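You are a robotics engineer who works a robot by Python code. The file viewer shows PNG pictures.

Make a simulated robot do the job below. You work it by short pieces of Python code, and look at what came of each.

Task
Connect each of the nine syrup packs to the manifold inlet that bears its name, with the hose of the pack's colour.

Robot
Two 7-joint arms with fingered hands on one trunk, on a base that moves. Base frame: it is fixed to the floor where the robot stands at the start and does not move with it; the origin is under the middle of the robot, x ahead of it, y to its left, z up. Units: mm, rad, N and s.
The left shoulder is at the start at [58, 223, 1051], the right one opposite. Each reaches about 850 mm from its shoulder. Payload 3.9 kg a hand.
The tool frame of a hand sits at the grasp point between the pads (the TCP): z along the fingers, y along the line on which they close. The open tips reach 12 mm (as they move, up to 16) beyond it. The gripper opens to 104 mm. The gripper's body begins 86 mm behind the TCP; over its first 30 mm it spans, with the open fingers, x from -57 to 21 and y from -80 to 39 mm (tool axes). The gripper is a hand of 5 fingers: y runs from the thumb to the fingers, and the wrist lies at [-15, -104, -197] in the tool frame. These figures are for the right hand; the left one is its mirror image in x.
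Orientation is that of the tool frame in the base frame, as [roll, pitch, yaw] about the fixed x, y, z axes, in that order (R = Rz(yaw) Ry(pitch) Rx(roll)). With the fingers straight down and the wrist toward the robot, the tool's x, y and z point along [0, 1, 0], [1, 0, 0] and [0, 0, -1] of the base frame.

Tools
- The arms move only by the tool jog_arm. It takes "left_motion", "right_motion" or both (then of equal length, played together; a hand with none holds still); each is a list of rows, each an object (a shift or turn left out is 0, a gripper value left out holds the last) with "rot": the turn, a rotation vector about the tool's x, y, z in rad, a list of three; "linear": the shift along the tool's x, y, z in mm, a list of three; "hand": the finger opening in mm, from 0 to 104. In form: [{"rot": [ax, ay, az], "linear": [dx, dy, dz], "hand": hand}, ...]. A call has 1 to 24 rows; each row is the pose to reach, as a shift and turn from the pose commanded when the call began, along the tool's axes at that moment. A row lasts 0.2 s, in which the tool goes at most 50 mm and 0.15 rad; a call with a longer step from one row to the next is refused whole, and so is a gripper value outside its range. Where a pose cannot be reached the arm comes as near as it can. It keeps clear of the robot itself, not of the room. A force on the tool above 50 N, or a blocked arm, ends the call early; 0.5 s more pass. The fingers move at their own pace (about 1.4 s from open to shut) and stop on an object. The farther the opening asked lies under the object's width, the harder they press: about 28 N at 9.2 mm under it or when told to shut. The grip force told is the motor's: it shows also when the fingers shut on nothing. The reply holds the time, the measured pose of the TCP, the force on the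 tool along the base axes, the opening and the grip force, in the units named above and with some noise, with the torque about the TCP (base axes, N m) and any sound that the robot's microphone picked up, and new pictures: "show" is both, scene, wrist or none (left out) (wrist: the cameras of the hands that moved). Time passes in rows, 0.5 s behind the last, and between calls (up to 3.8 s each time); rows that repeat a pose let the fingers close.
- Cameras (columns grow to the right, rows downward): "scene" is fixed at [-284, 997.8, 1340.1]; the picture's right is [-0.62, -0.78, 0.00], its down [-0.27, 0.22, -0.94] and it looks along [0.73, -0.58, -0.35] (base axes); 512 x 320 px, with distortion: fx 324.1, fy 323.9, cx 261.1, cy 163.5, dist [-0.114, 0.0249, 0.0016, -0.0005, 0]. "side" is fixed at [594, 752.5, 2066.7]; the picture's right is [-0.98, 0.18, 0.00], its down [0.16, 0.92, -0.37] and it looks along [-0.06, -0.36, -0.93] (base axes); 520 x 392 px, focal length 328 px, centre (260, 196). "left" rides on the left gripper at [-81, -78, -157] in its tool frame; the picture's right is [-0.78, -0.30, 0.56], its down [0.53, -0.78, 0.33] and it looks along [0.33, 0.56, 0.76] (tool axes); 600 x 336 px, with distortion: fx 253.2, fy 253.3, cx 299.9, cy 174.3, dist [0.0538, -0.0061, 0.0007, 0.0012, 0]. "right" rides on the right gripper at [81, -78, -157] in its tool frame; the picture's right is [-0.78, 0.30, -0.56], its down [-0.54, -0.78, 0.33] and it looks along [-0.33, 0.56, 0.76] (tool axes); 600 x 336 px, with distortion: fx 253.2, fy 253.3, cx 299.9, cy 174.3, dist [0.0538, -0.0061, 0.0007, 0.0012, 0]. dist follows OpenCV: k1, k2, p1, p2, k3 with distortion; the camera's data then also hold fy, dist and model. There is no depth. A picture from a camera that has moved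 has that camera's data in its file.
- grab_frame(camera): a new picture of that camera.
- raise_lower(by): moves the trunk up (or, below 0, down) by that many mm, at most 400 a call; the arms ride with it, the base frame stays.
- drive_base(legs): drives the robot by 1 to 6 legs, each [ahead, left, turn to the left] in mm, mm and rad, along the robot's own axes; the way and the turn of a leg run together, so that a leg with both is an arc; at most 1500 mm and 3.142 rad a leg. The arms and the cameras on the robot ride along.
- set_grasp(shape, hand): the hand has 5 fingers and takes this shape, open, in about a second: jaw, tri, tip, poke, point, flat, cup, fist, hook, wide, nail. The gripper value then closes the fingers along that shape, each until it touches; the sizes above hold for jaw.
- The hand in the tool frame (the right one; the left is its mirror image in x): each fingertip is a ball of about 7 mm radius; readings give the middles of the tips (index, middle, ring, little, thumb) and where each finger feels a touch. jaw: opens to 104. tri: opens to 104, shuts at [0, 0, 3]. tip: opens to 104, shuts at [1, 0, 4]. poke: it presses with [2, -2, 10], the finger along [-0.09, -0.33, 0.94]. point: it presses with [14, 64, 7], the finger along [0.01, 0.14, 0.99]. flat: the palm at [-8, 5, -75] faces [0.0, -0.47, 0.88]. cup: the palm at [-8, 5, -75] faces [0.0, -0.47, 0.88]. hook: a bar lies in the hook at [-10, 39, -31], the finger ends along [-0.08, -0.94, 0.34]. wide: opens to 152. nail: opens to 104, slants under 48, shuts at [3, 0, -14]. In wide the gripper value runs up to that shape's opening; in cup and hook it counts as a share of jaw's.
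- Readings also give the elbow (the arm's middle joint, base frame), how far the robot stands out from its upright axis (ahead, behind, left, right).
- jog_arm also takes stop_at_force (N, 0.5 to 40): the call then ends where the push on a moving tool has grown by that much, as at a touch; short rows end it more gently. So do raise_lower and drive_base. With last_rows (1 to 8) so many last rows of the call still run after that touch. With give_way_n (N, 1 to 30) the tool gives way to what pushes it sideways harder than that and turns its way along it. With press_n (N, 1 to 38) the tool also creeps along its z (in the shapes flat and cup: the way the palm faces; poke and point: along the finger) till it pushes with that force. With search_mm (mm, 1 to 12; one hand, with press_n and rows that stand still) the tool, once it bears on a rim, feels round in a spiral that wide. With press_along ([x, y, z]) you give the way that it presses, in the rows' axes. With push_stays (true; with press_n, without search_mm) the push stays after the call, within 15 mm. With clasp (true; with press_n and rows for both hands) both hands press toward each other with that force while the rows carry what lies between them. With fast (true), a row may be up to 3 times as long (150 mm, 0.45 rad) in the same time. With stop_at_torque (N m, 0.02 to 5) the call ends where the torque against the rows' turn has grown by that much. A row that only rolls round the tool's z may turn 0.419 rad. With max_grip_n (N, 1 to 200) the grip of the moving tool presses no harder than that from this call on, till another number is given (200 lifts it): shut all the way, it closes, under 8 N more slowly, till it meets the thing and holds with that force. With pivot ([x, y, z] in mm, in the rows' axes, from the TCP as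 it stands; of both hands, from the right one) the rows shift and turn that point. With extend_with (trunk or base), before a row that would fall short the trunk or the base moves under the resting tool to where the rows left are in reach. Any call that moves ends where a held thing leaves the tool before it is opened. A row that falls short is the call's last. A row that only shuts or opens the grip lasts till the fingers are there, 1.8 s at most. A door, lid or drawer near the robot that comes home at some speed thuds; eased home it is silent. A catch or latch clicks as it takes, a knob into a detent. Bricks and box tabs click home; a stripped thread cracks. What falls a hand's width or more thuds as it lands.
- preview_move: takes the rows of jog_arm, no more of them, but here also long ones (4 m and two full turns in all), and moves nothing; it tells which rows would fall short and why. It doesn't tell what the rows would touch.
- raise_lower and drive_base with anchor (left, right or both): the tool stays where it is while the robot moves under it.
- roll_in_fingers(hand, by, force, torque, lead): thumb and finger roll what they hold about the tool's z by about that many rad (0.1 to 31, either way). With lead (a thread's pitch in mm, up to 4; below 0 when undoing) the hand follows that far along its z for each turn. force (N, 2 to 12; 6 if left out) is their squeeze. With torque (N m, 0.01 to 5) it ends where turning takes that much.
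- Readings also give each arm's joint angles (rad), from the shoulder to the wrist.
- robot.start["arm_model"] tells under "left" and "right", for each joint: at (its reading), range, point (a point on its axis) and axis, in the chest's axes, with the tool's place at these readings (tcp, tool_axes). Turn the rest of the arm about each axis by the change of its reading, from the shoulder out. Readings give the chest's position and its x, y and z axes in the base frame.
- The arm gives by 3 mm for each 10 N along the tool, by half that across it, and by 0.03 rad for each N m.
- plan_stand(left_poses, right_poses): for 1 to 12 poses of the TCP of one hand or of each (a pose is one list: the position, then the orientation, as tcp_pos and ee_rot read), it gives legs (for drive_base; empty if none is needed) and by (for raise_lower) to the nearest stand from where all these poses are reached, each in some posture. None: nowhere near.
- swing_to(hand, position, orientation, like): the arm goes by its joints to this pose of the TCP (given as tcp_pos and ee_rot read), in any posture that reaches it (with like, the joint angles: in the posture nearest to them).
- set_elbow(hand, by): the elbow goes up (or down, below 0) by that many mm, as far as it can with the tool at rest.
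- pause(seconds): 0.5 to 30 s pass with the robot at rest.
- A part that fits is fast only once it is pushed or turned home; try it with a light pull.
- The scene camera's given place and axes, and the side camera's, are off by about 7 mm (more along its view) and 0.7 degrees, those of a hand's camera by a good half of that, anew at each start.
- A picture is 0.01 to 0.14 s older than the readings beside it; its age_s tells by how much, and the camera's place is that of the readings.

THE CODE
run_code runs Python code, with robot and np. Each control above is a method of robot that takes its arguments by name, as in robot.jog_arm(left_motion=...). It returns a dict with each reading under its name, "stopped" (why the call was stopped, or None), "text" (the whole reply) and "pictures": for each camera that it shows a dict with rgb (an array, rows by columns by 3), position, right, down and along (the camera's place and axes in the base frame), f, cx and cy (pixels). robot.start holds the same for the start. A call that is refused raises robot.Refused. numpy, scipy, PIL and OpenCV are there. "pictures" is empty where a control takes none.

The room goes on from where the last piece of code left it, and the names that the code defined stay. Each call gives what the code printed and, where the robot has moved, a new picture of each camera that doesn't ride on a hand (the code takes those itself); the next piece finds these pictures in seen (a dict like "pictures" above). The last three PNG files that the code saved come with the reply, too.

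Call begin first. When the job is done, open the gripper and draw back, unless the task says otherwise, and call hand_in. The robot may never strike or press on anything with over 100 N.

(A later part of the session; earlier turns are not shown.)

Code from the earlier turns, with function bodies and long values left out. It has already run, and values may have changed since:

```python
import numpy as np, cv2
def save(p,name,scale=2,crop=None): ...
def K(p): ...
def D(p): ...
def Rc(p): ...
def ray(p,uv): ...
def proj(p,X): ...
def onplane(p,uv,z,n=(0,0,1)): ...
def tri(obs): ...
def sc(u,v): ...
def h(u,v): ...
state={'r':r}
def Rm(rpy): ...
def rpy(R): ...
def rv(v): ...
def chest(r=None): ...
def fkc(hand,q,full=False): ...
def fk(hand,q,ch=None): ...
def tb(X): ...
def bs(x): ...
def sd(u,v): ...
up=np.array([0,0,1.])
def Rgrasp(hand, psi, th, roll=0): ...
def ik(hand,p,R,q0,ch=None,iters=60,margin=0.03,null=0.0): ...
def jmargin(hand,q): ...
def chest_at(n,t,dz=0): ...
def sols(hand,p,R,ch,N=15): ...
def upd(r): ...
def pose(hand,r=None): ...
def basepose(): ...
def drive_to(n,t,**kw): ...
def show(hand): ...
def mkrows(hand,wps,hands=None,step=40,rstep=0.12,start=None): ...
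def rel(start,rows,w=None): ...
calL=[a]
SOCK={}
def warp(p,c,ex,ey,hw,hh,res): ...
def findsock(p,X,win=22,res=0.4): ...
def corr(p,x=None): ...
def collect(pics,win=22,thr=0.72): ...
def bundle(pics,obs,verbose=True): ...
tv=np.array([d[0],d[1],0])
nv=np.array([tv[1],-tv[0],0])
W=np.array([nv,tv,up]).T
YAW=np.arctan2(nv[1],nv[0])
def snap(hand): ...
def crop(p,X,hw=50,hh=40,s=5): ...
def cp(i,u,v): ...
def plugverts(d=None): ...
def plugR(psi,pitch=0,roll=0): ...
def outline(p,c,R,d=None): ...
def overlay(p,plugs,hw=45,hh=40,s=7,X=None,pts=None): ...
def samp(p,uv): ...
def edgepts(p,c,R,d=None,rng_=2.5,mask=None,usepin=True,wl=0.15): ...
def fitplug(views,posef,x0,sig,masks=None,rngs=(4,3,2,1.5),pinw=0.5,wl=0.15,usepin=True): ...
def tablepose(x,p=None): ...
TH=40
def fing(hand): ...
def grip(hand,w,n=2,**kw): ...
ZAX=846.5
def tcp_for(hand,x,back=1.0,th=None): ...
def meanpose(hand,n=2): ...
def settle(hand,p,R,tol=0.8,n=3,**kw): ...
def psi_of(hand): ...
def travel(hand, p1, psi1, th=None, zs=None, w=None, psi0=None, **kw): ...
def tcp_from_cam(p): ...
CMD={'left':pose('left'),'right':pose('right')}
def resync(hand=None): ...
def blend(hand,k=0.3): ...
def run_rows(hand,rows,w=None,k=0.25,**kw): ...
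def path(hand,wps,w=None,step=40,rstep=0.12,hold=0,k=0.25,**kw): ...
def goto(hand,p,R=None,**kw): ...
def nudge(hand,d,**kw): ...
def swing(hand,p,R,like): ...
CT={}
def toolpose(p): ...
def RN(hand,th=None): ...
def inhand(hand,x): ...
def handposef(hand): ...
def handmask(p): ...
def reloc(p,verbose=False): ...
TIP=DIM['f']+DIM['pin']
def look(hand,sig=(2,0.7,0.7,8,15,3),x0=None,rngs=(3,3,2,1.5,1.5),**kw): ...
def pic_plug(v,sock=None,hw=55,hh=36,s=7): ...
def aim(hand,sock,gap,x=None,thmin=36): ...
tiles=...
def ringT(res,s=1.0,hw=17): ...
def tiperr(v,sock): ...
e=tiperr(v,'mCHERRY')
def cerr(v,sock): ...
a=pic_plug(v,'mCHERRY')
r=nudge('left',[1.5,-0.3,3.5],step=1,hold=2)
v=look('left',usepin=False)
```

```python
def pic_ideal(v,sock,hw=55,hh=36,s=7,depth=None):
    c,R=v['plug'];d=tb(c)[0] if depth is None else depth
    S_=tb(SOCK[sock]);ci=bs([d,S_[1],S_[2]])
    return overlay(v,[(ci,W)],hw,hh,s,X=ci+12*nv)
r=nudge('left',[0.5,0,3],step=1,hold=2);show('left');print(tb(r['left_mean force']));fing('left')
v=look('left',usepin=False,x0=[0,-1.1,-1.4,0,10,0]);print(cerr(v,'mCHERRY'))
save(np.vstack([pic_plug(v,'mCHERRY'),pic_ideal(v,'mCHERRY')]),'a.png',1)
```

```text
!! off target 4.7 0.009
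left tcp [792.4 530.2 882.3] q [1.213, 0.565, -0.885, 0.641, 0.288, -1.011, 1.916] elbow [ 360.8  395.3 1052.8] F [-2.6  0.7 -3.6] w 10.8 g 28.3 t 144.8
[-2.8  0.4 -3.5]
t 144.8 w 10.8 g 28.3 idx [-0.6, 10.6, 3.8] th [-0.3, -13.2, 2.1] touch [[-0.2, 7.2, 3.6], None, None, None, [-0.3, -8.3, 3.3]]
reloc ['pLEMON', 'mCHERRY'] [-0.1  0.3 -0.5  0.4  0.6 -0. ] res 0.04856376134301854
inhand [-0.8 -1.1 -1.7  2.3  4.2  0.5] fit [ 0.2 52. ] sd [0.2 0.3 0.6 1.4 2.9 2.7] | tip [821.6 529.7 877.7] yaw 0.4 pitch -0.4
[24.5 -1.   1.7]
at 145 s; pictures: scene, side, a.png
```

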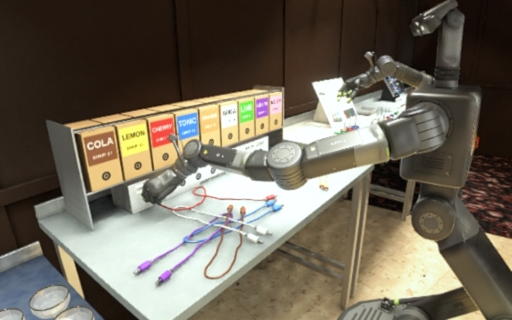

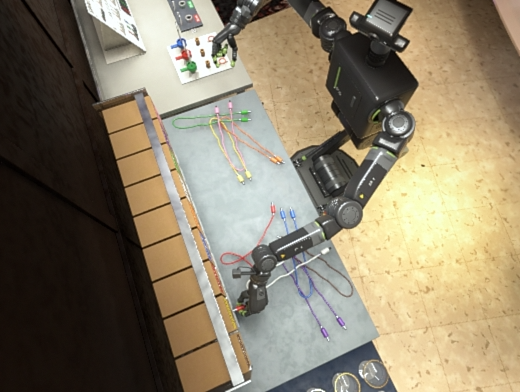

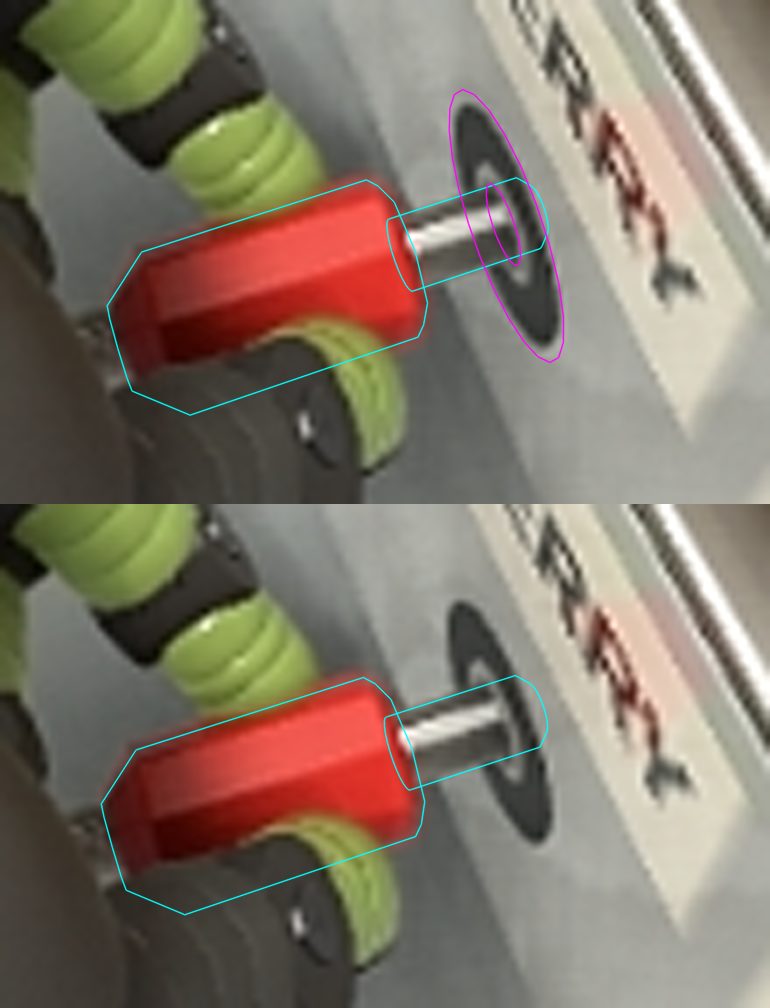

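```python
r=nudge('left',[2,0,-2],step=1,hold=2);show('left');print(tb(r['left_mean force']))
r=nudge('left',[6,0,0],step=1,hold=2,stop_at_force=12);show('left');fing('left')
v=look('left',usepin=False,x0=[-.8,-1.1,-1.5,2,4,0]);print(cerr(v,'mCHERRY'))
save(pic_ideal(v,'mCHERRY'),'a.png',1)
```

```text
!! off target 3.5 0.008
left tcp [792.  529.3 882.1] q [1.216, 0.557, -0.887, 0.621, 0.284, -1.004, 1.915] elbow [ 358.9  391.8 1055. ] F [-3.7  1.5 -2.6] w 10.8 g 28.2 t 145.9
[-4.1  0.8 -3.3]
  !! off target 3.9 0.008
left tcp [796.5 531.1 882.5] q [1.241, 0.527, -0.887, 0.553, 0.283, -0.972, 1.899] elbow [ 368.2  384.1 1057.5] F [-8.8 -0.8 -2.4] w 10.8 g 27.6 t 147.9
t 147.9 w 10.8 g 27.6 idx [-0.6, 10.6, 3.8] th [-0.3, -13.2, 2.1] touch [[-2.2, 8.5, 3.0], None, None, None, [-0.1, -9.0, 2.2]]
reloc ['pLEMON'] [ 0.4 -0.   0.3 -0.   0.2 -0. ] res 0.00852247501165948
inhand [-1.4 -0.9 -1.7  1.4  5.2  0.4] fit [ 0.1 51. ] sd [0.2 0.3 0.6 1.4 2.9 2.8] | tip [826.4 529.9 877.6] yaw -0.3 pitch 0.6
[19.6 -1.5  2.3]
at 148 s; pictures: scene, side, a.png
```

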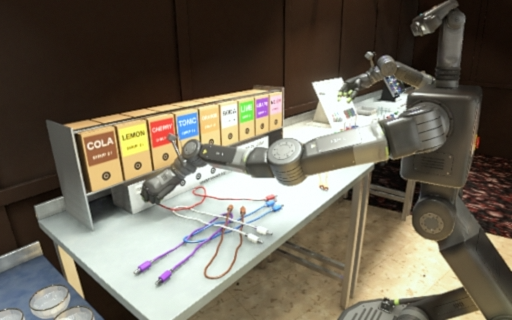

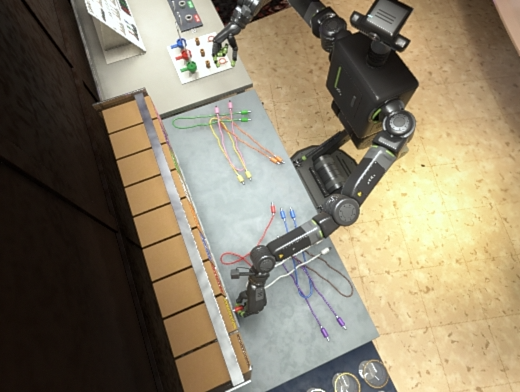

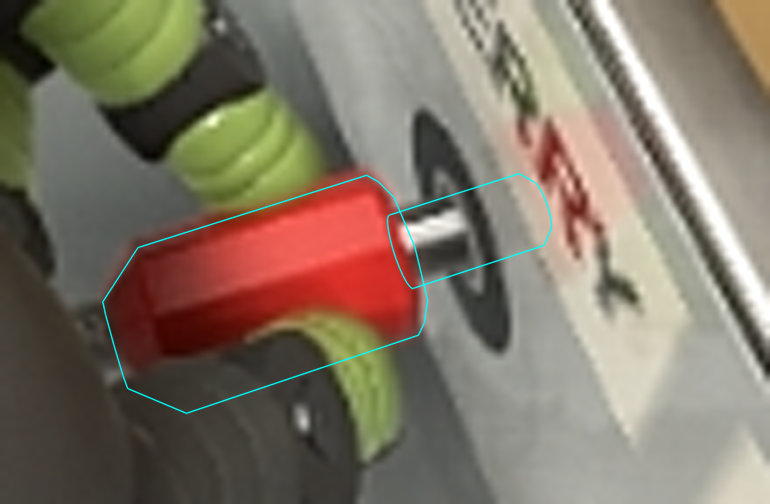

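```python
for i in range(3):
    r=nudge('left',[3,-0.3,-0.3],step=1,hold=3,stop_at_force=12);show('left');print(tb(r.get('left_mean force',[0,0,0])));fing('left')
    v=look('left',usepin=False,x0=[-1.4,-1.1,-1.5,2,4,0]);print(cerr(v,'mCHERRY'))
    if r.get('stopped') or tb(r['left_wrist_force'])[0]<-17:break
print(r['text'])
save(pic_ideal(v,'mCHERRY'),'a.png',1)
```

```text
!! off target 5.6 0.014
left tcp [797.5 532.1 882.8] q [1.257, 0.506, -0.887, 0.504, 0.281, -0.955, 1.887] elbow [ 373.5  380.9 1064.2] F [-15.7  -1.7  -2.2] w 10.6 g 28.1 t 149.5
[-15.5  -2.5  -1.6]
t 149.5 w 10.6 g 28.1 idx [-0.6, 10.6, 3.8] th [1.4, -13.8, 1.8] touch [[-1.0, 7.7, 3.0], None, None, None, [0.4, -8.9, 1.7]]
reloc ['pLEMON'] [ 0.2  0.2  0.5 -0.1  0.   0. ] res 0.01063933819332874
inhand [-2.2 -1.2 -1.8 -0.6  6.4 -0. ] fit [ 0.2 49. ] sd [0.2 0.3 0.6 1.6 3.1 2.9] | tip [826.6 528.2 879.2] yaw -2.3 pitch 1.7
[19.4 -0.8  1.2]
  >> heard: snap
  !! off target 3.8 0.007
left tcp [802.  530.9 883.2] q [1.278, 0.48, -0.888, 0.442, 0.279, -0.923, 1.874] elbow [ 381.3  371.1 1066.7] F [-11.6  -1.   -0.8] w 10.9 g 27.9 t 151.1
[-11.3  -0.6  -0.9]
t 151.1 w 10.9 g 27.9 idx [-1.2, 11.1, 2.4] th [-0.4, -13.9, 2.6] touch [[-1.5, 7.6, 3.0], None, None, None, [-1.1, -9.1, 1.1]]
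reloc ['pLEMON'] [ 0.2  0.1  0.3 -0.1  0.1 -0. ] res 0.006567947208722558
inhand [-1.1 -1.  -1.6  0.   7.9 -0.1] fit [ 0.2 51. ] sd [0.2 0.3 0.6 1.4 2.8 2.9] | tip [833.1 528.3 879.6] yaw -1.8 pitch 3.2
[13.  -0.7  1.6]
  !! off target 3.8 0.01
left tcp [805.  530.  882.5] q [1.3, 0.454, -0.887, 0.377, 0.279, -0.897, 1.862] elbow [ 381.2  366.7 1071.6] F [-14.6  -1.8   0.8] w 11.3 g 28.1 t 152.7
[-16.7  -2.3  -0.2]
t 152.7 w 11.3 g 28.1 idx [-1.2, 11.1, 2.4] th [0.7, -14.0, 2.9] touch [[-1.6, 7.3, 2.6], None, None, None, [2.0, -9.0, 1.1]]
reloc ['pLEMON'] [ 1.   0.   0.6 -0.1  0.4 -0. ] res 0.014585614967529636
inhand [-2.8 -1.4 -1.9 -1.8  9.3 -0.1] fit [ 0.2 49. ] sd [0.2 0.3 0.6 1.5 2.8 3. ] | tip [833.4 528.3 880.4] yaw -3.3 pitch 4.6
[12.5 -1.4  1.5]
time_s: 152.7
left_tcp_pos: [666.0, 696.7, 882.5]
left_ee_rot: [-3.141, 0.619, -2.942]
left_wrist_force: [-13.8, -5.0, 0.8]
left_mean force: [-15.77, -5.94, -0.17]
left_torque: [-0.13, 0.11, 0.13]
left_gripper_width: 11.3
left_grasp_force: 28.1
left_shape: tip
left_fingertips: [[-1.2, 11.1, 2.4], [9.4, -3.0, -59.1], [26.0, -4.3, -66.5], [37.1, -5.1, -69.8], [0.7, -14.0, 2.9]]
left_touch: [[-1.6, 7.3, 2.6], -, -, -, [2.0, -9.0, 1.1]]
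left_joint angles: [1.3, 0.454, -0.887, 0.377, 0.279, -0.897, 1.862]
left_elbow: [289.5, 442.7, 1071.6]
right_tcp_pos: [568.1, -155.8, 1119.5]
right_ee_rot: [-3.138, -0.663, 1.451]
right_wrist_force: [0.1, 0.6, -0.4]
right_mean force: [0.31, 0.3, -0.13]
right_torque: [-0.03, -0.03, 0.0]
right_gripper_width: 39.4
right_grasp_force: 0.0
right_shape: tip
right_fingertips: [[-0.3, 26.5, 3.8], [-8.9, -3.9, -46.5], [-25.2, -7.3, -54.4], [-35.5, -7.7, -62.3], [-0.1, -27.4, 2.7]]
right_joint angles: [1.34, 1.492, -0.867, 2.176, 1.461, -1.105, 1.333]
right_elbow: [271.7, -497.2, 1158.1]
left joints allow a turn about the tool's z of: [1.222, 0.0]
trunk travel left (down, up): [-272.0, 119.0]
robot x, y, heading: [72.0, 20.0, 0.243]
stands out: [753.0, 384.0, 558.0, 618.0]
chest position: [58.7, 15.4, 1157.6]
chest axes: [[0.9686, 0.2433, -0.0514], [-0.2435, 0.9699, 0.0007], [0.05, 0.0119, 0.9987]]
at 153 s; pictures: scene, side, a.png
```

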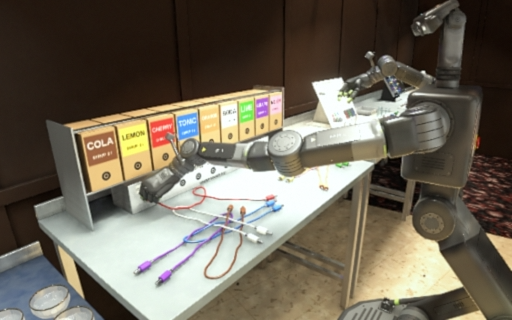

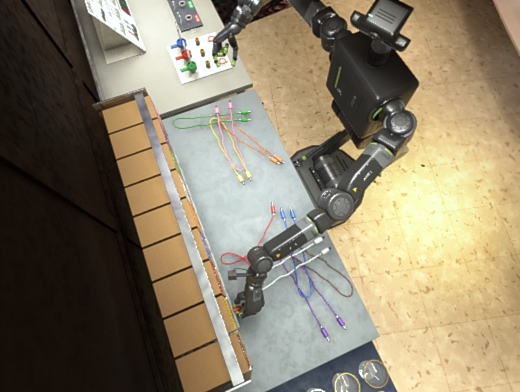

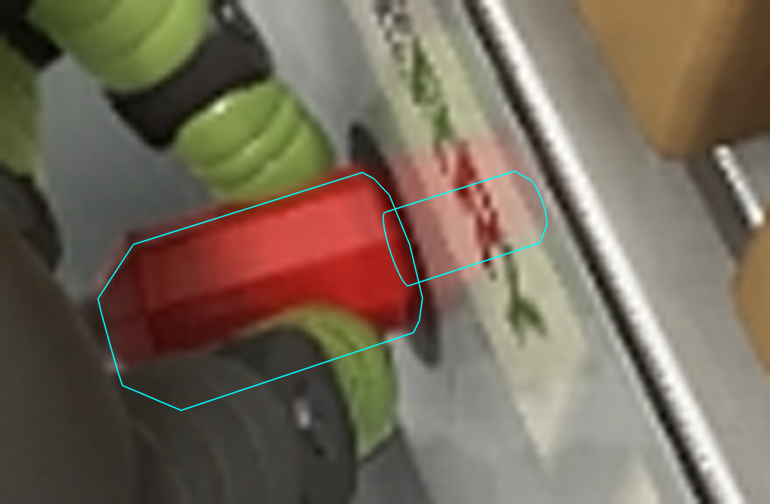

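```python
def mf(hand):
    r=state['r'];return tb(r.get(hand+'_mean force',r[hand+'_wrist_force']))
for i in range(7):
    r=nudge('left',[-2 if mf('left')[0]<-3 else -1,0,0],step=1,hold=3);print(tb(pose('left')[0]),mf('left'))
    if mf('left')[0]>3:break
v=look('left',usepin=False,x0=[-1.4,-1.1,-1.5,2,4,0]);print(cerr(v,'mCHERRY'));a=pic_ideal(v,'mCHERRY',depth=803.8)
r=nudge('left',[1.2,0,0],hold=2);print(mf('left'))
r=grip('left',30,2);fing('left');print(mf('left'))
v=reloc(snap('left'));v['plug']=(SOCK['mCHERRY']-13.2*nv,W)
save(np.vstack([a,pic_ideal(v,'mCHERRY')]),'a.png',1)
resync('left')
r=nudge('left',[-45,0,45],step=15);show('left')
v=snap('left');save(v,'b.png')
```

```text
[803.2 529.2 883.2] [-10.4  -0.1  -0.5]
[802.8 528.9 883. ] [-6.7  2.3  0.7]
[802.2 530.6 883.4] [-2.2  2.6 -0.3]
[802.1 530.6 883.3] [-1.1  2.7 -0.6]
[801.6 530.3 883.1] [ 1.3  2.6 -0.8]
[801.6 528.5 882.3] [ 3.   2.8 -1.1]
  !! off target 3.8 0.002
[801.6 528.3 882.3] [ 3.7  3.1 -0.8]
reloc ['pLEMON'] [ 0.6 -0.3 -0.1  0.1  0.4 -0.1] res 0.012966139110119457
inhand [-0.3 -1.  -1.5  4.2  5.   0.1] fit [ 0.2 53. ] sd [0.2 0.3 0.6 1.4 3.  2.8] | tip [832.8 528.7 878.8] yaw 2.2 pitch 0.8
[13.3  1.   1.2]
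[ 1.6  2.  -1.7]
t 163.5 w 28.0 g 0.0 idx [0.3, 21.9, 4.6] th [-0.1, -22.8, 2.5] touch None
[ 0.2  0.7 -0.6]
left tcp [754.2 528.6 930. ] q [1.134, 0.74, -0.824, 1.033, 0.319, -1.23, 1.936] elbow [ 321.3  440.4 1049.4] F [ 0.5 -0.   0.2] w 27.8 g 0.1 t 165.0
at 165 s; pictures: scene, side, a.png, b.png
```

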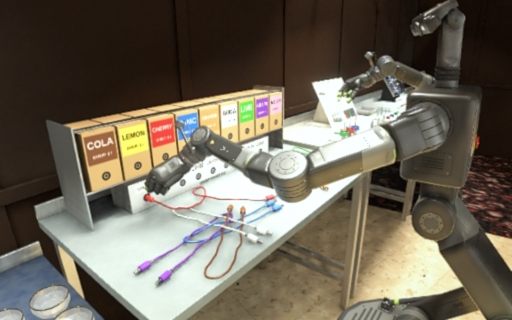

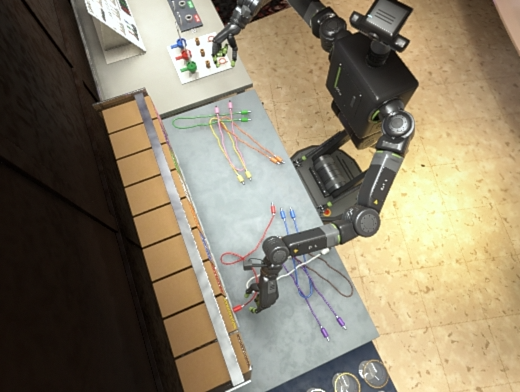

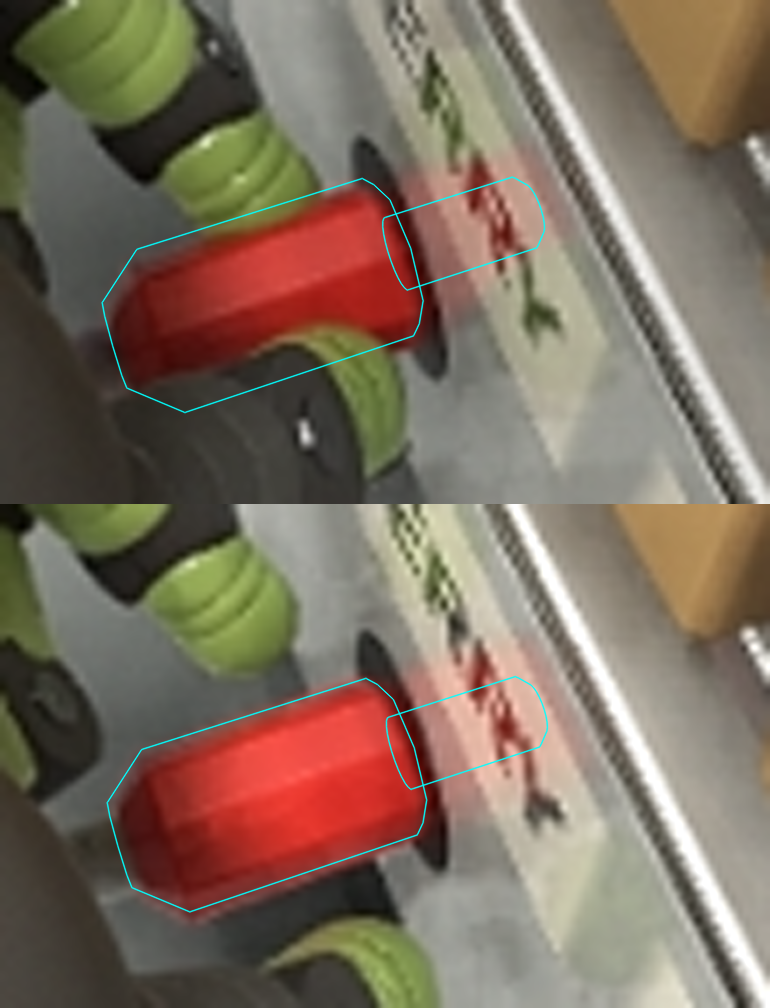

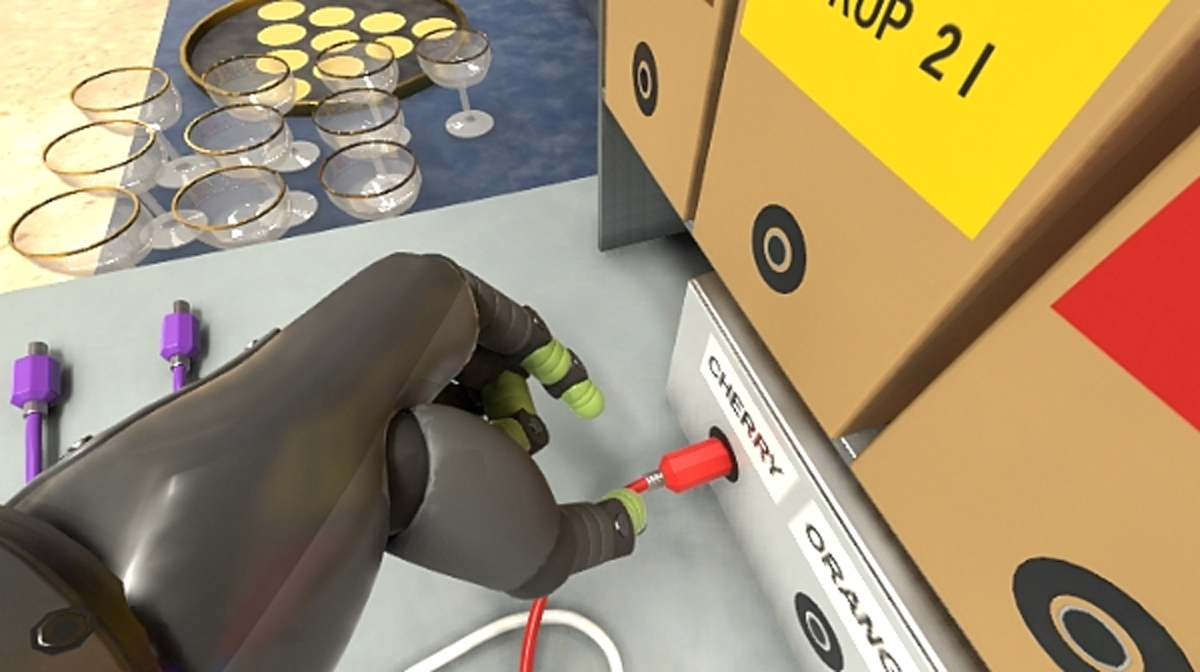

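```python
def ortho(p,n0,n1,t0,t1,res=0.5,z=843,grid=True):
    im=warp(p,bs([(n0+n1)/2,(t0+t1)/2,z]),-tv,-nv,(t1-t0)/2,(n1-n0)/2,res).copy()
    if grid:
        for t in range(int(np.ceil(t0/50))*50,int(t1)+1,50):
            x=int((t1-t)/res);cv2.line(im,(x,0),(x,8),(0,0,255),1);cv2.putText(im,str(t),(x-14,22),cv2.FONT_HERSHEY_SIMPLEX,0.45,(0,0,255),1,cv2.LINE_AA)
            for n in range(int(np.ceil(n0/50))*50,int(n1)+1,50): cv2.drawMarker(im,(x,int((n1-n)/res)),(0,0,255),cv2.MARKER_CROSS,5,1)
        for n in range(int(np.ceil(n0/50))*50,int(n1)+1,50):
            y=int((n1-n)/res);cv2.putText(im,str(n),(2,y+4),cv2.FONT_HERSHEY_SIMPLEX,0.45,(0,0,255),1,cv2.LINE_AA)
    return im
r=travel('left',bs([520,640,1000]),-90,step=35,hold=1);show('left')
va=snap('left');save(va,'a.png');save(ortho(va,370,830,180,790,0.5),'b.png',1)
save(ortho(seen['side'],360,840,-380,820,0.8),'c.png',1)
```

```text
>> left hand out of reach, approached as far as the arm can: row 15 (row 15: the arm is stretched; short by 5.0 mm and 0.035 rad)
  !! off target 4.1 0.031
left tcp [522.7 637.1 998.8] q [1.529, 1.045, -0.539, 0.073, 1.538, -1.682, -0.688] elbow [ 269.1  506.9 1155.6] F [-0.2  0.   0.5] w 27.8 g 0.1 t 168.5
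at 169 s; pictures: scene, side, a.png, b.png, c.png
```

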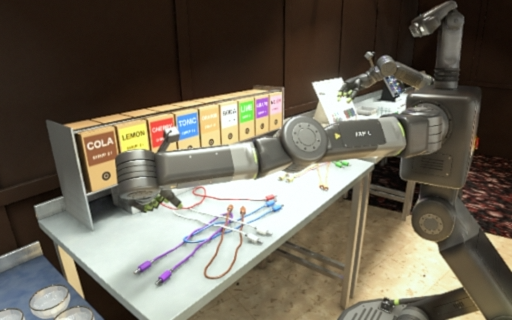

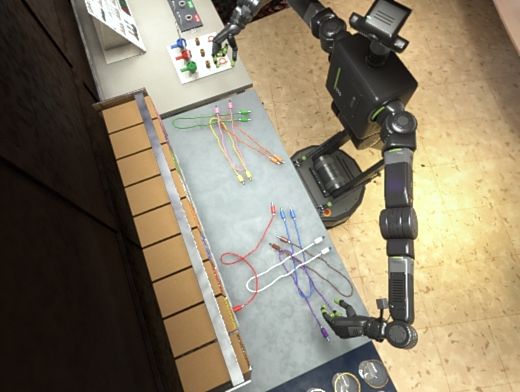

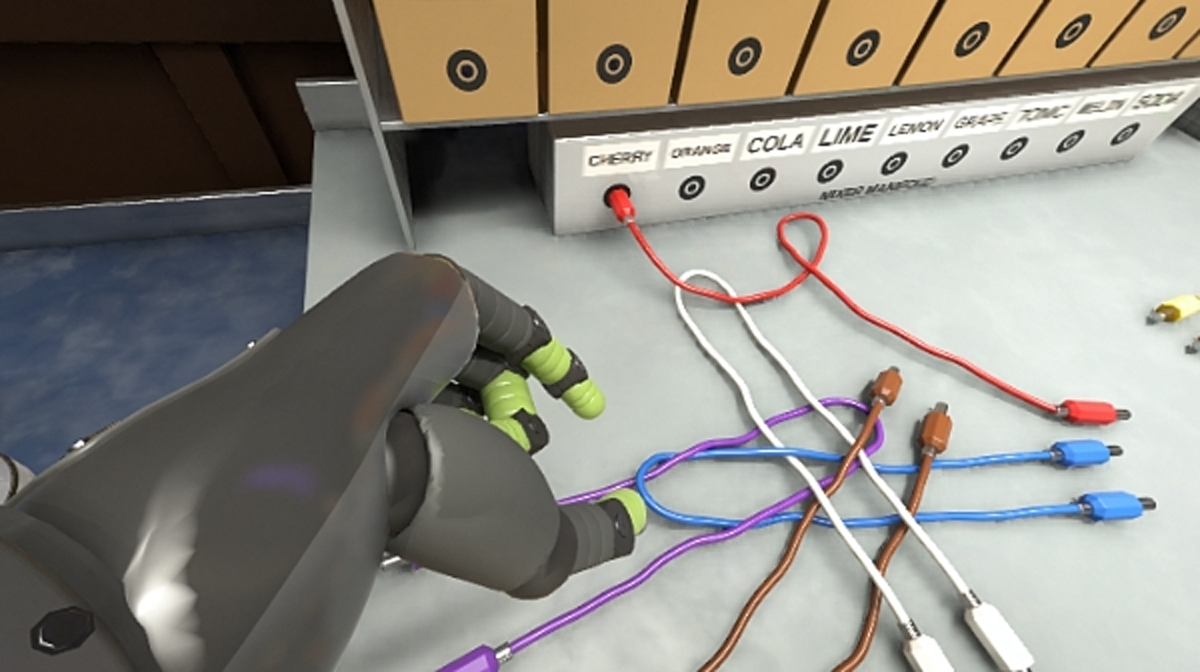

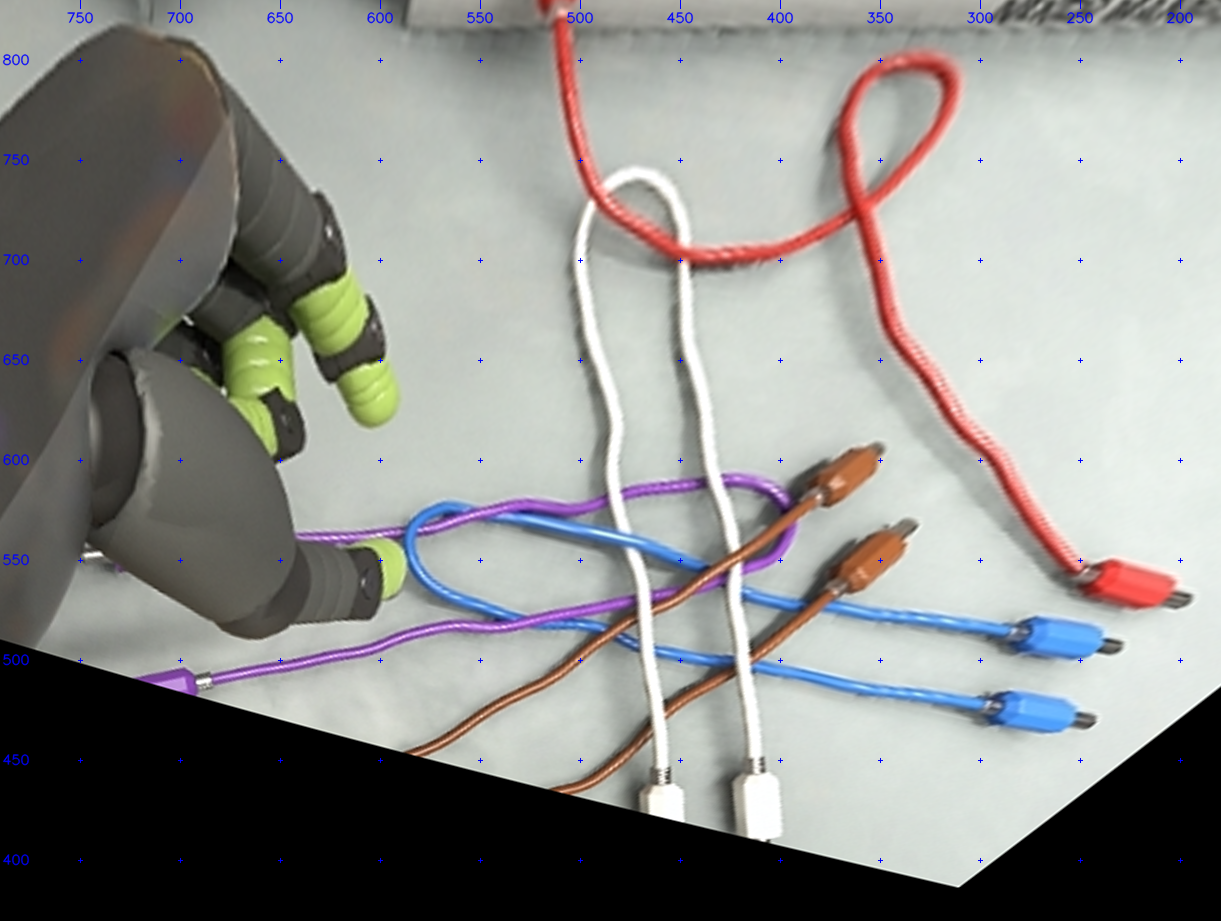

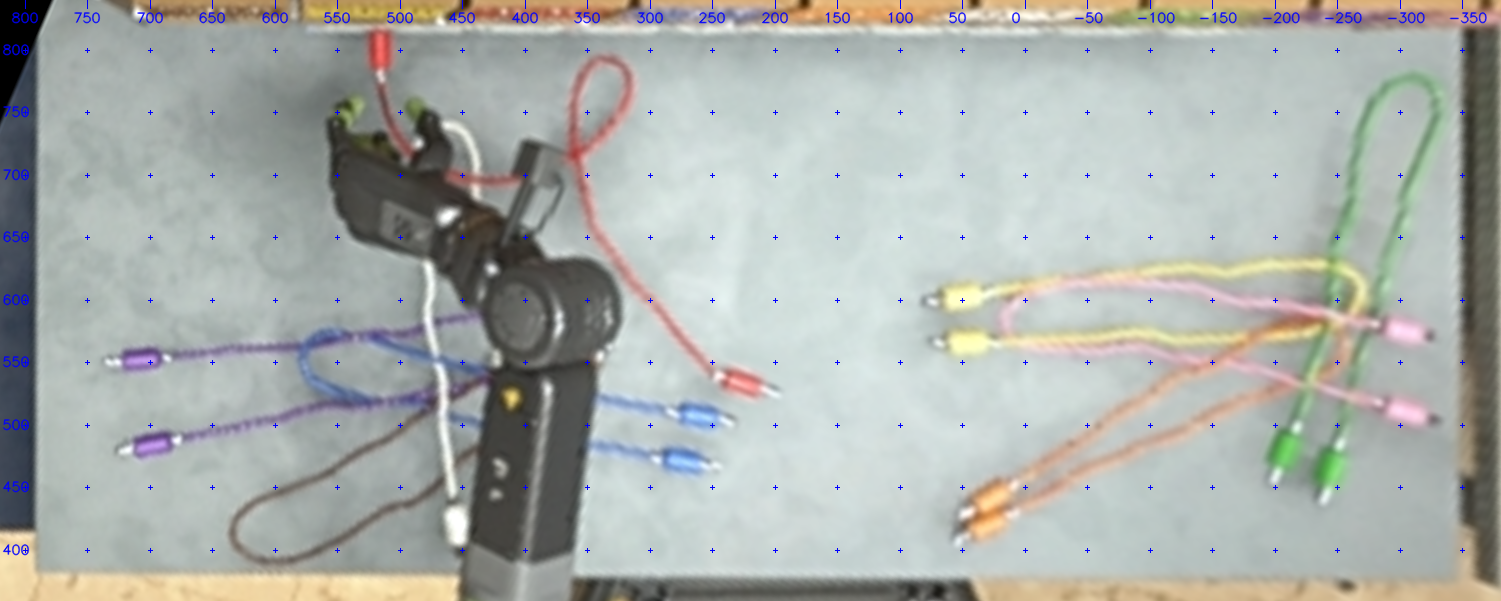

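```python
r=travel('left',bs([540,350,1050]),-80,step=35);show('left')
r=travel('right',bs([520,-230,960]),110,step=35,hold=1);show('right')
vb=snap('right');save(vb,'a.png')
r=travel('right',bs([480,-330,980]),90,step=35,hold=1);show('right')
vc=snap('right');save(ortho(vc,400,720,-350,80,0.35),'b.png',1)
save(ortho(vb,400,720,-350,80,0.35),'c.png',1)
```

```text
!! off target 9.1 0.025
left tcp [ 549.1  349.7 1050.5] q [0.531, 1.314, -0.168, 1.888, 1.583, -1.04, 0.785] elbow [ 148.4  545.5 1086.6] F [-0.1 -0.4  0.8] w 27.8 g 0.0 t 172.3
right tcp [ 520.6 -228.   961.2] q [1.012, 1.326, -1.016, 1.878, 1.993, -0.817, 0.192] elbow [ 196.8 -532.1 1106.4] F [ 0.9 -0.2  0.7] w 39.4 g 0.1 t 174.2
right tcp [ 479.2 -329.6  979.5] q [0.916, 1.747, -1.054, 2.028, 2.18, -0.553, 0.195] elbow [  88.  -544.6 1185.7] F [ 0.   0.  -0.4] w 39.4 g 0.1 t 175.6
at 176 s; pictures: scene, side, a.png, b.png, c.png
```

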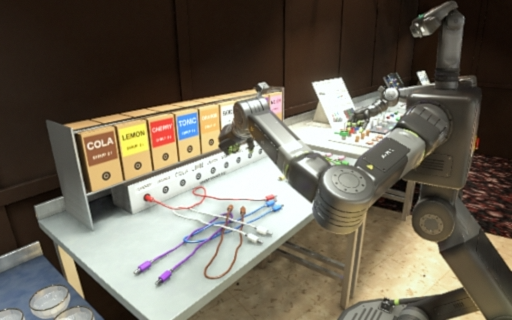

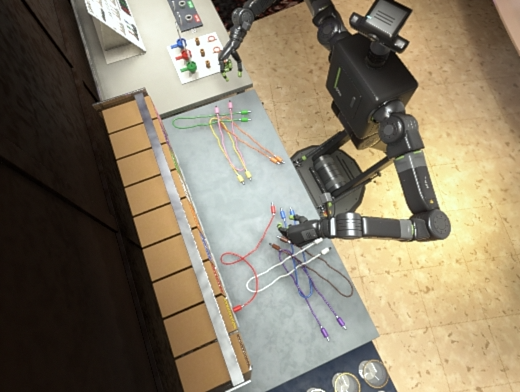

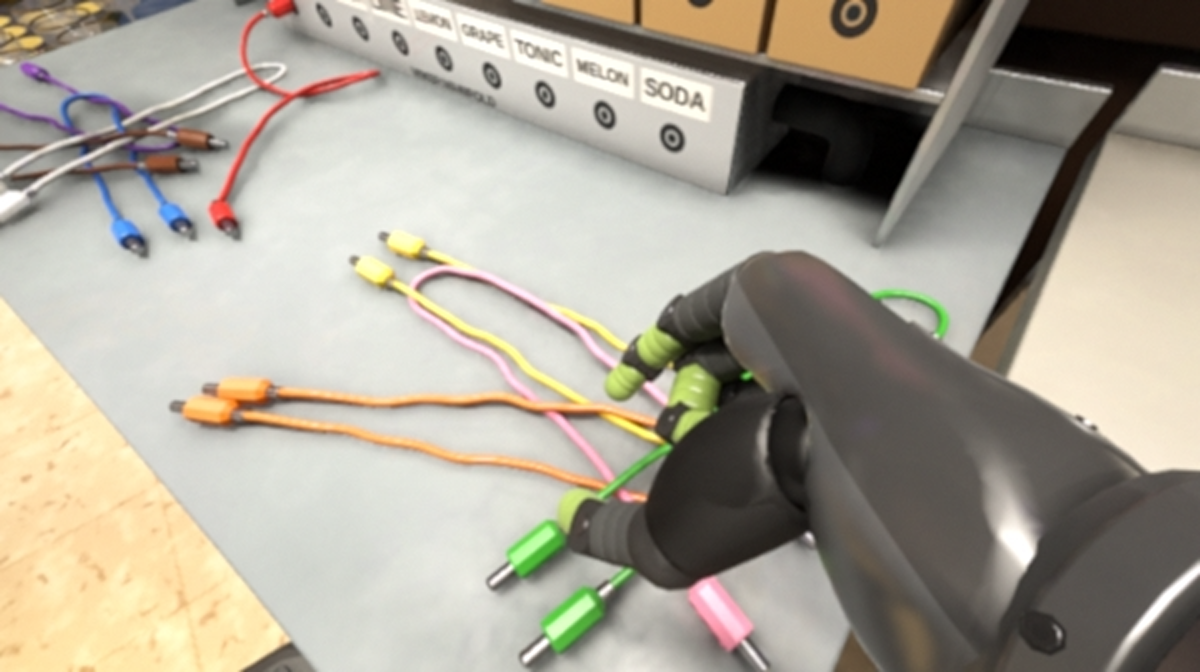

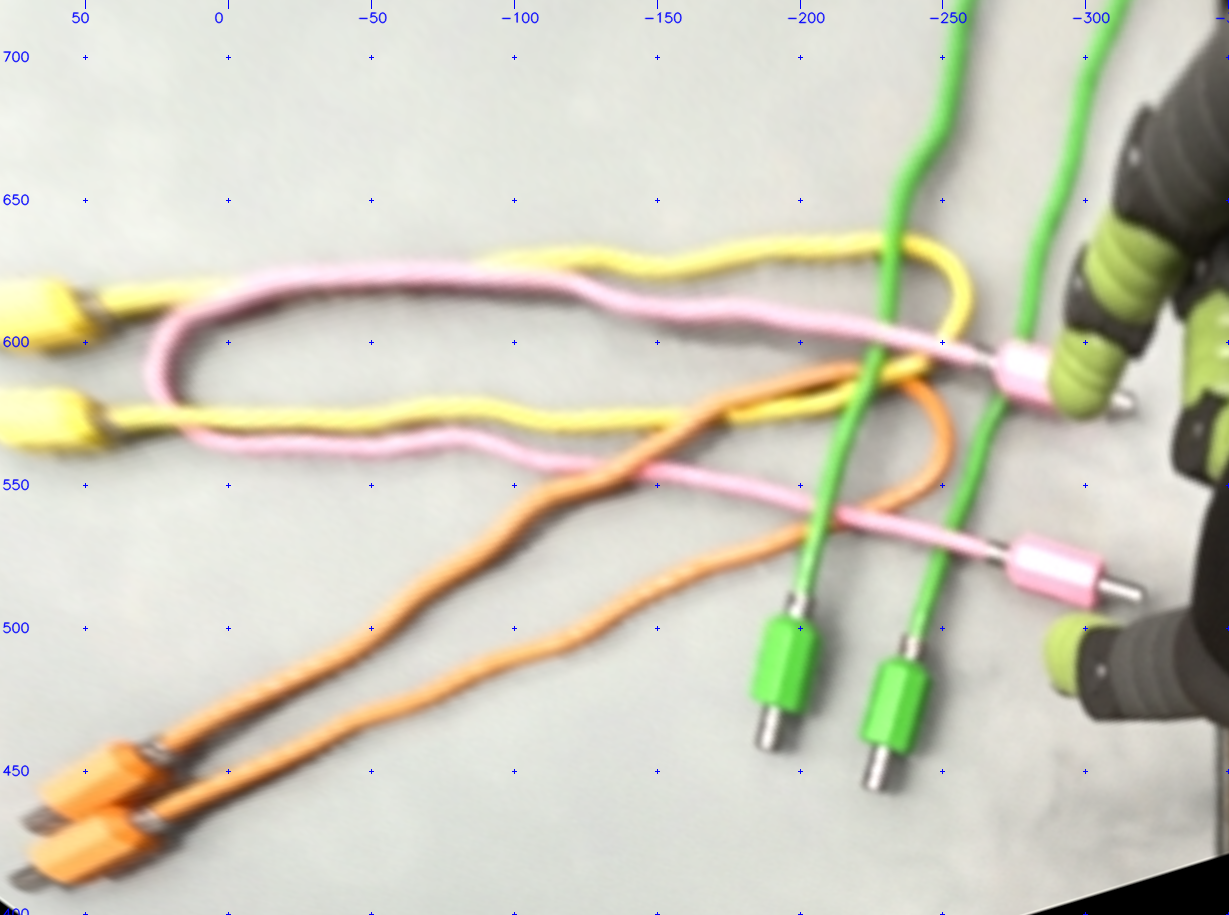

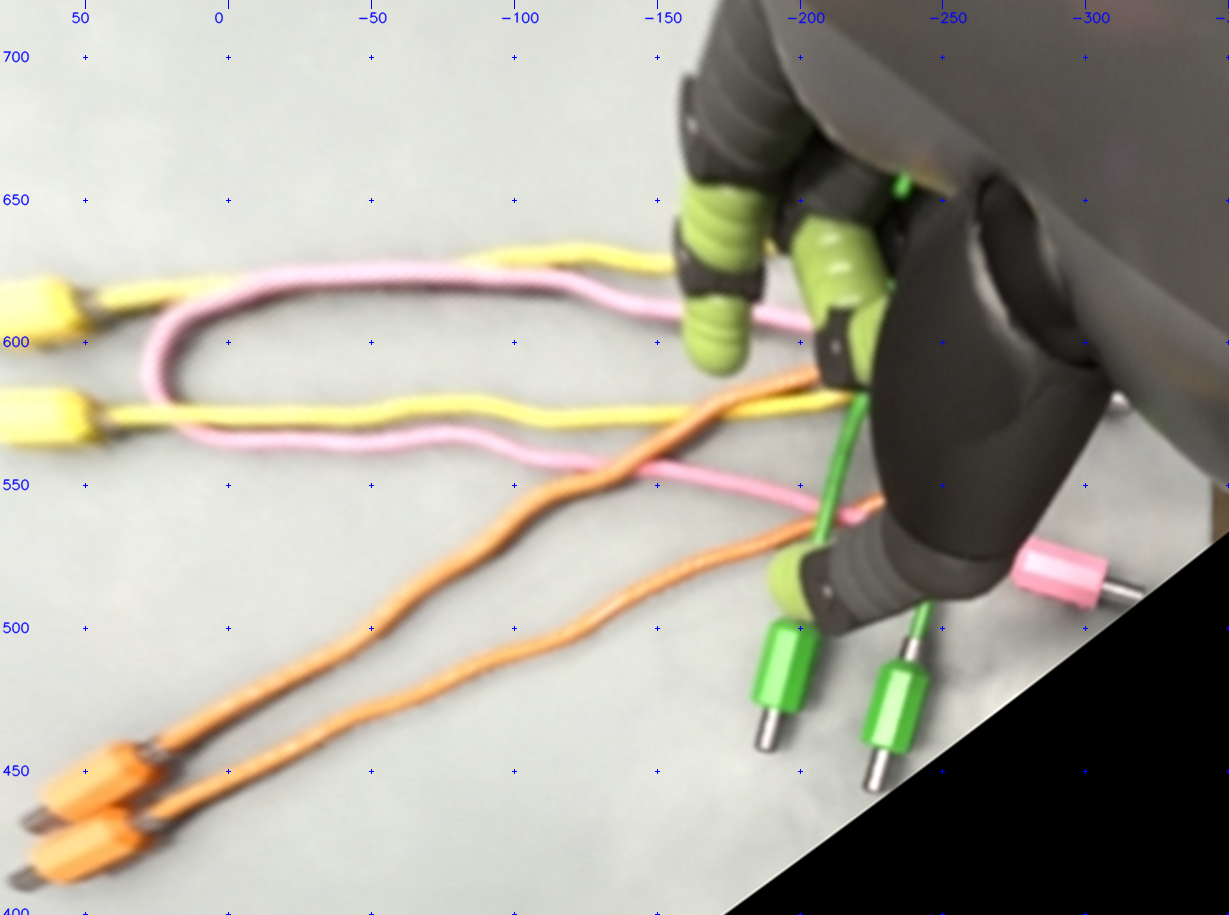

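```python
def baset(): return tb(basepose()[0])
def envclear(hand,q,ch=None):
    p,R,pts=fk(hand,q,ch);P=tb(pts);cam=tb(p+R@CT[hand][0]);out=[]
    S_=[(P[3]+(P[5]-P[3])*s,58 if s<0.3 else 48) for s in np.linspace(0,1,6)]+[(P[1]+(P[3]-P[1])*s,60) for s in(0.5,0.75)]+[(P[6],40),(cam,28)]
    boxes={'table':([378,-350,0],[1100,790,840]),'rack':([815,-260,0],[1100,720,1135]),'glass':([380,795,0],[1100,1500,990]),'rtable':([380,-1500,0],[1100,-360,870]),'bottles':([450,-1500,0],[1100,-430,1010])}
    best=(1e9,None)
    for X,rad in S_:
        for nm,(lo,hi) in boxes.items():
            d=np.linalg.norm(np.maximum(0,np.maximum(np.array(lo)-X,X-np.array(hi))))-rad
            if d<best[0]:best=(d,nm)
    return round(best[0]),best[1]
def check(hand,rows,q=None,ch=None,verbose=True):
    q=np.array(state['r'][hand+'_joint angles'] if q is None else q);worst=0;mj=9;cl=(1e9,None);j4=9
    for p,R in rows:
        q,e=ik(hand,p,R,q,ch,iters=25);worst=max(worst,e);mj=min(mj,jmargin(hand,q));cl=min(cl,envclear(hand,q,ch));j4=min(j4,q[3])
    if verbose:print('check: err %.3f margin %.2f minJ4 %.2f clear'%(worst,mj,j4),cl,'qend',np.round(q,2).tolist())
    return worst<5e-3 and cl[0]>10,q
def natpsi(hand,s): return ((s+270)%360-270) if hand=='left' else ((s+90)%360-90)
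def travel(hand,p1,psi1,th=None,w=None,force=False,**kw):
    th=th or TH;p0,R0=CMD[hand];a=natpsi(hand,psi_of(hand));b=natpsi(hand,psi1);k=max(1,int(np.ceil(abs(b-a)/30)))
    wps=[(p0+(p1-p0)*i/k,Rgrasp(hand,a+(b-a)*i/k,th)) for i in range(1,k+1)]
    ok,q=check(hand,mkrows(hand,wps,step=50,rstep=0.2,start=CMD[hand]),verbose=False)
    if not ok:
        check(hand,mkrows(hand,wps,step=50,rstep=0.2,start=CMD[hand]))
        if not force: raise RuntimeError('path check failed')
    return path(hand,wps,w=w,**kw)
def park(hand):
    b=baset();s=1 if hand=='left' else -1
    p=tb(CMD[hand][0])
    if p[2]<1020: 
        goto(hand,bs([min(p[0],740),p[1],1040]),step=30)
    return travel(hand,bs([b[0]+430,b[1]+s*270,1170]),-s*80)
_drive_to=drive_to
def drive(n,t,**kw):
    p,hd=basepose(); d=bs([n,t,0])-p; c,s=np.cos(hd),np.sin(hd); dy=YAW-hd
    legs=[[float(c*d[0]+s*d[1]),float(-s*d[0]+c*d[1]),0.]]
    if abs(dy)>0.03: legs.append([0.,0.,float(dy)])
    r=upd(robot.drive_base(legs=legs,**kw));resync(); p,hd=basepose(); print('base',tb(p),round(np.degrees(hd-YAW),2)); return r
resync()
park('left');show('left')
r=travel('right',bs([500,-230,1020]),110)
r=drive(100,250);show('right')
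xO=np.array([445,46,ZAX,112,0,0]);xO2=np.array([425,48,ZAX,108,0,0])
r=travel('right',bs([470,-10,915]),112,w=24,hold=1);show('right')
v=snap('right');save(ortho(v,380,520,-60,110,0.15,z=ZAX),'a.png',1)
```

```text
left tcp [ 505.3  272.1 1170.1] q [1.072, 1.176, -0.293, 2.047, 1.546, -1.44, 1.136] elbow [ 212.3  531.4 1100.7] F [-0.   0.7  0.4] w 27.8 g 0.1 t 177.0
base [101.3 243.7   0. ] 0.7
right tcp [ 524.8    8.5 1018.6] q [1.089, 1.388, -0.949, 1.944, 2.028, -0.92, 0.288] elbow [ 205.6 -292.8 1125.1] F [-0.5  0.  -0.8] w 39.4 g 0.2 t 180.4
right tcp [469.  -12.4 916. ] q [0.808, 1.543, -1.065, 2.021, 2.22, -0.646, -0.133] elbow [ 157.6 -302.9 1138.5] F [-0.4 -0.8  0. ] w 24.7 g 0.1 t 181.7
at 182 s; pictures: scene, side, a.png
```

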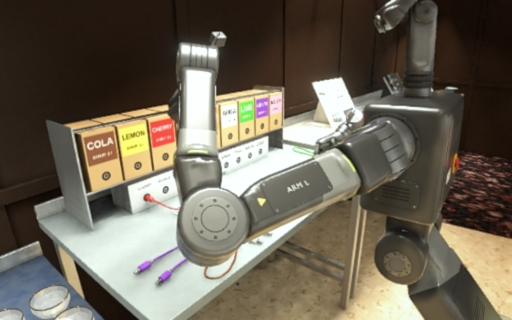

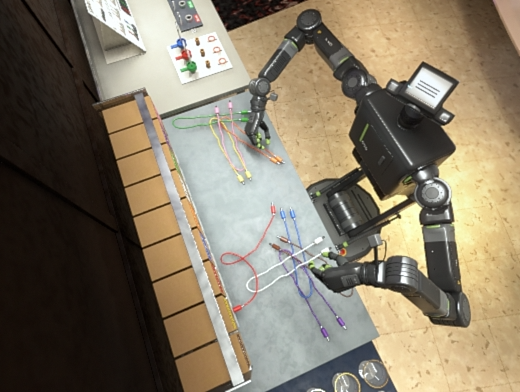

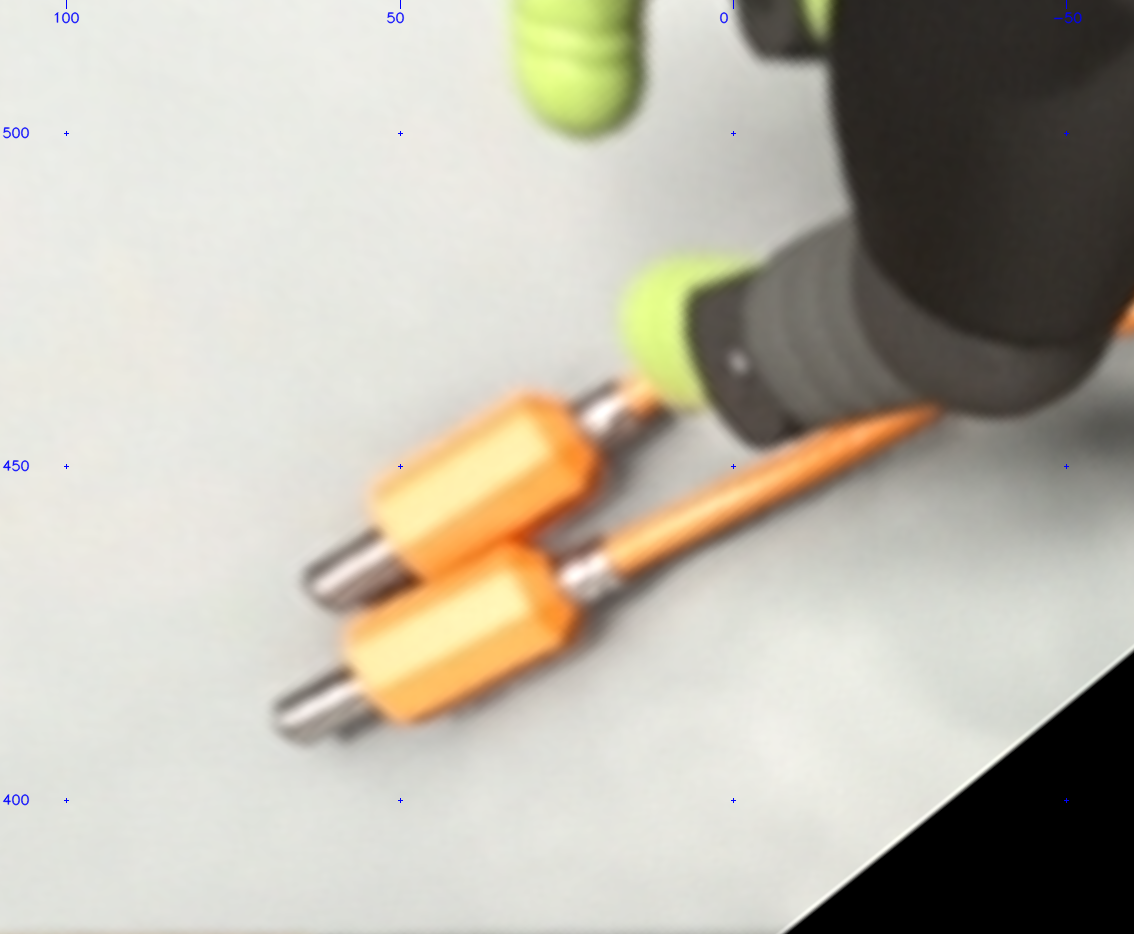

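```python
def fit_table(views,x0,sig=(6,6,0.5,12,1.5,3),masks=True,**kw):
    ms=[BIG[v['hand']] for v in views] if masks else None
    x,E,st,sdv=fitplug(views,tablepose,np.array(x0,float),sig,masks=ms,**kw);print('plug',x,np.round(st,2),'sd',sdv);return x,E
def bigmask(v,hand):
    m=handmask(v)
    reg=np.zeros_like(m)
    poly=np.array([[0,245],[140,160],[200,122],[240,130],[290,170],[315,205],[300,230],[332,255],[330,290],[270,312],[195,285],[175,336],[0,336]])
    if hand=='right':poly[:,0]=600-poly[:,0]
    cv2.fillPoly(reg,[poly.astype(np.int32)],1);reg=cv2.dilate(reg,np.ones((15,15),np.uint8))
    return cv2.dilate(cv2.morphologyEx(m*reg,cv2.MORPH_CLOSE,np.ones((5,5),np.uint8)),np.ones((7,7),np.uint8))
BIG={'left':bigmask(snap('left'),'left')*0+bigmask(calL[9],'left'),'right':bigmask(v,'right')}
xO,E=fit_table([v],[446.5,39,ZAX,122,0,0]);xO2,E2=fit_table([v],[424.5,42,ZAX,116,0,0])
a=overlay(v,[tablepose(xO),tablepose(xO2)],60,45,6)
p,R=tcp_for('right',xO,back=34);p=p+R[:,1]*1.0
r=goto('right',p+[0,0,20],R,w=13,hold=2);upd(robot.pause(seconds=0.5));fing('right')
r=goto('right',p+[0,0,1],R,step=4,hold=2);show('right');fing('right');print(tb(p))
v=snap('right')
save(np.vstack([a,overlay(v,[tablepose(xO),tablepose(xO2)],60,45,6,X=p)]),'a.png',1)
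```

```text
plug [446.1  37.6 846.9 122.5   0.2   0.9] [ 0.2 98. ] sd [0.1 0.3 0.5 0.6 1.2 2.7]
plug [424.4  41.4 846.5 116.9   0.5  -0.6] [ 0.1 85. ] sd [0.1 0.3 0.5 0.5 1.2 2.2]
t 183.4 w 13.7 g 0.1 idx [1.3, 13.2, 4.1] th [-0.5, -15.5, 3.4] touch None
right tcp [466.8   8.  852.7] q [0.744, 1.365, -1.087, 1.874, 2.22, -0.737, -0.347] elbow [ 194.7 -291.9 1094.2] F [-0.1 -0.8  0.7] w 13.6 g 0.0 t 184.8
t 184.8 w 13.6 g 0.0 idx [1.3, 13.2, 4.1] th [-0.5, -15.5, 3.4] touch None
[466.4   7.7 852.8]
at 185 s; pictures: scene, side, a.png
```

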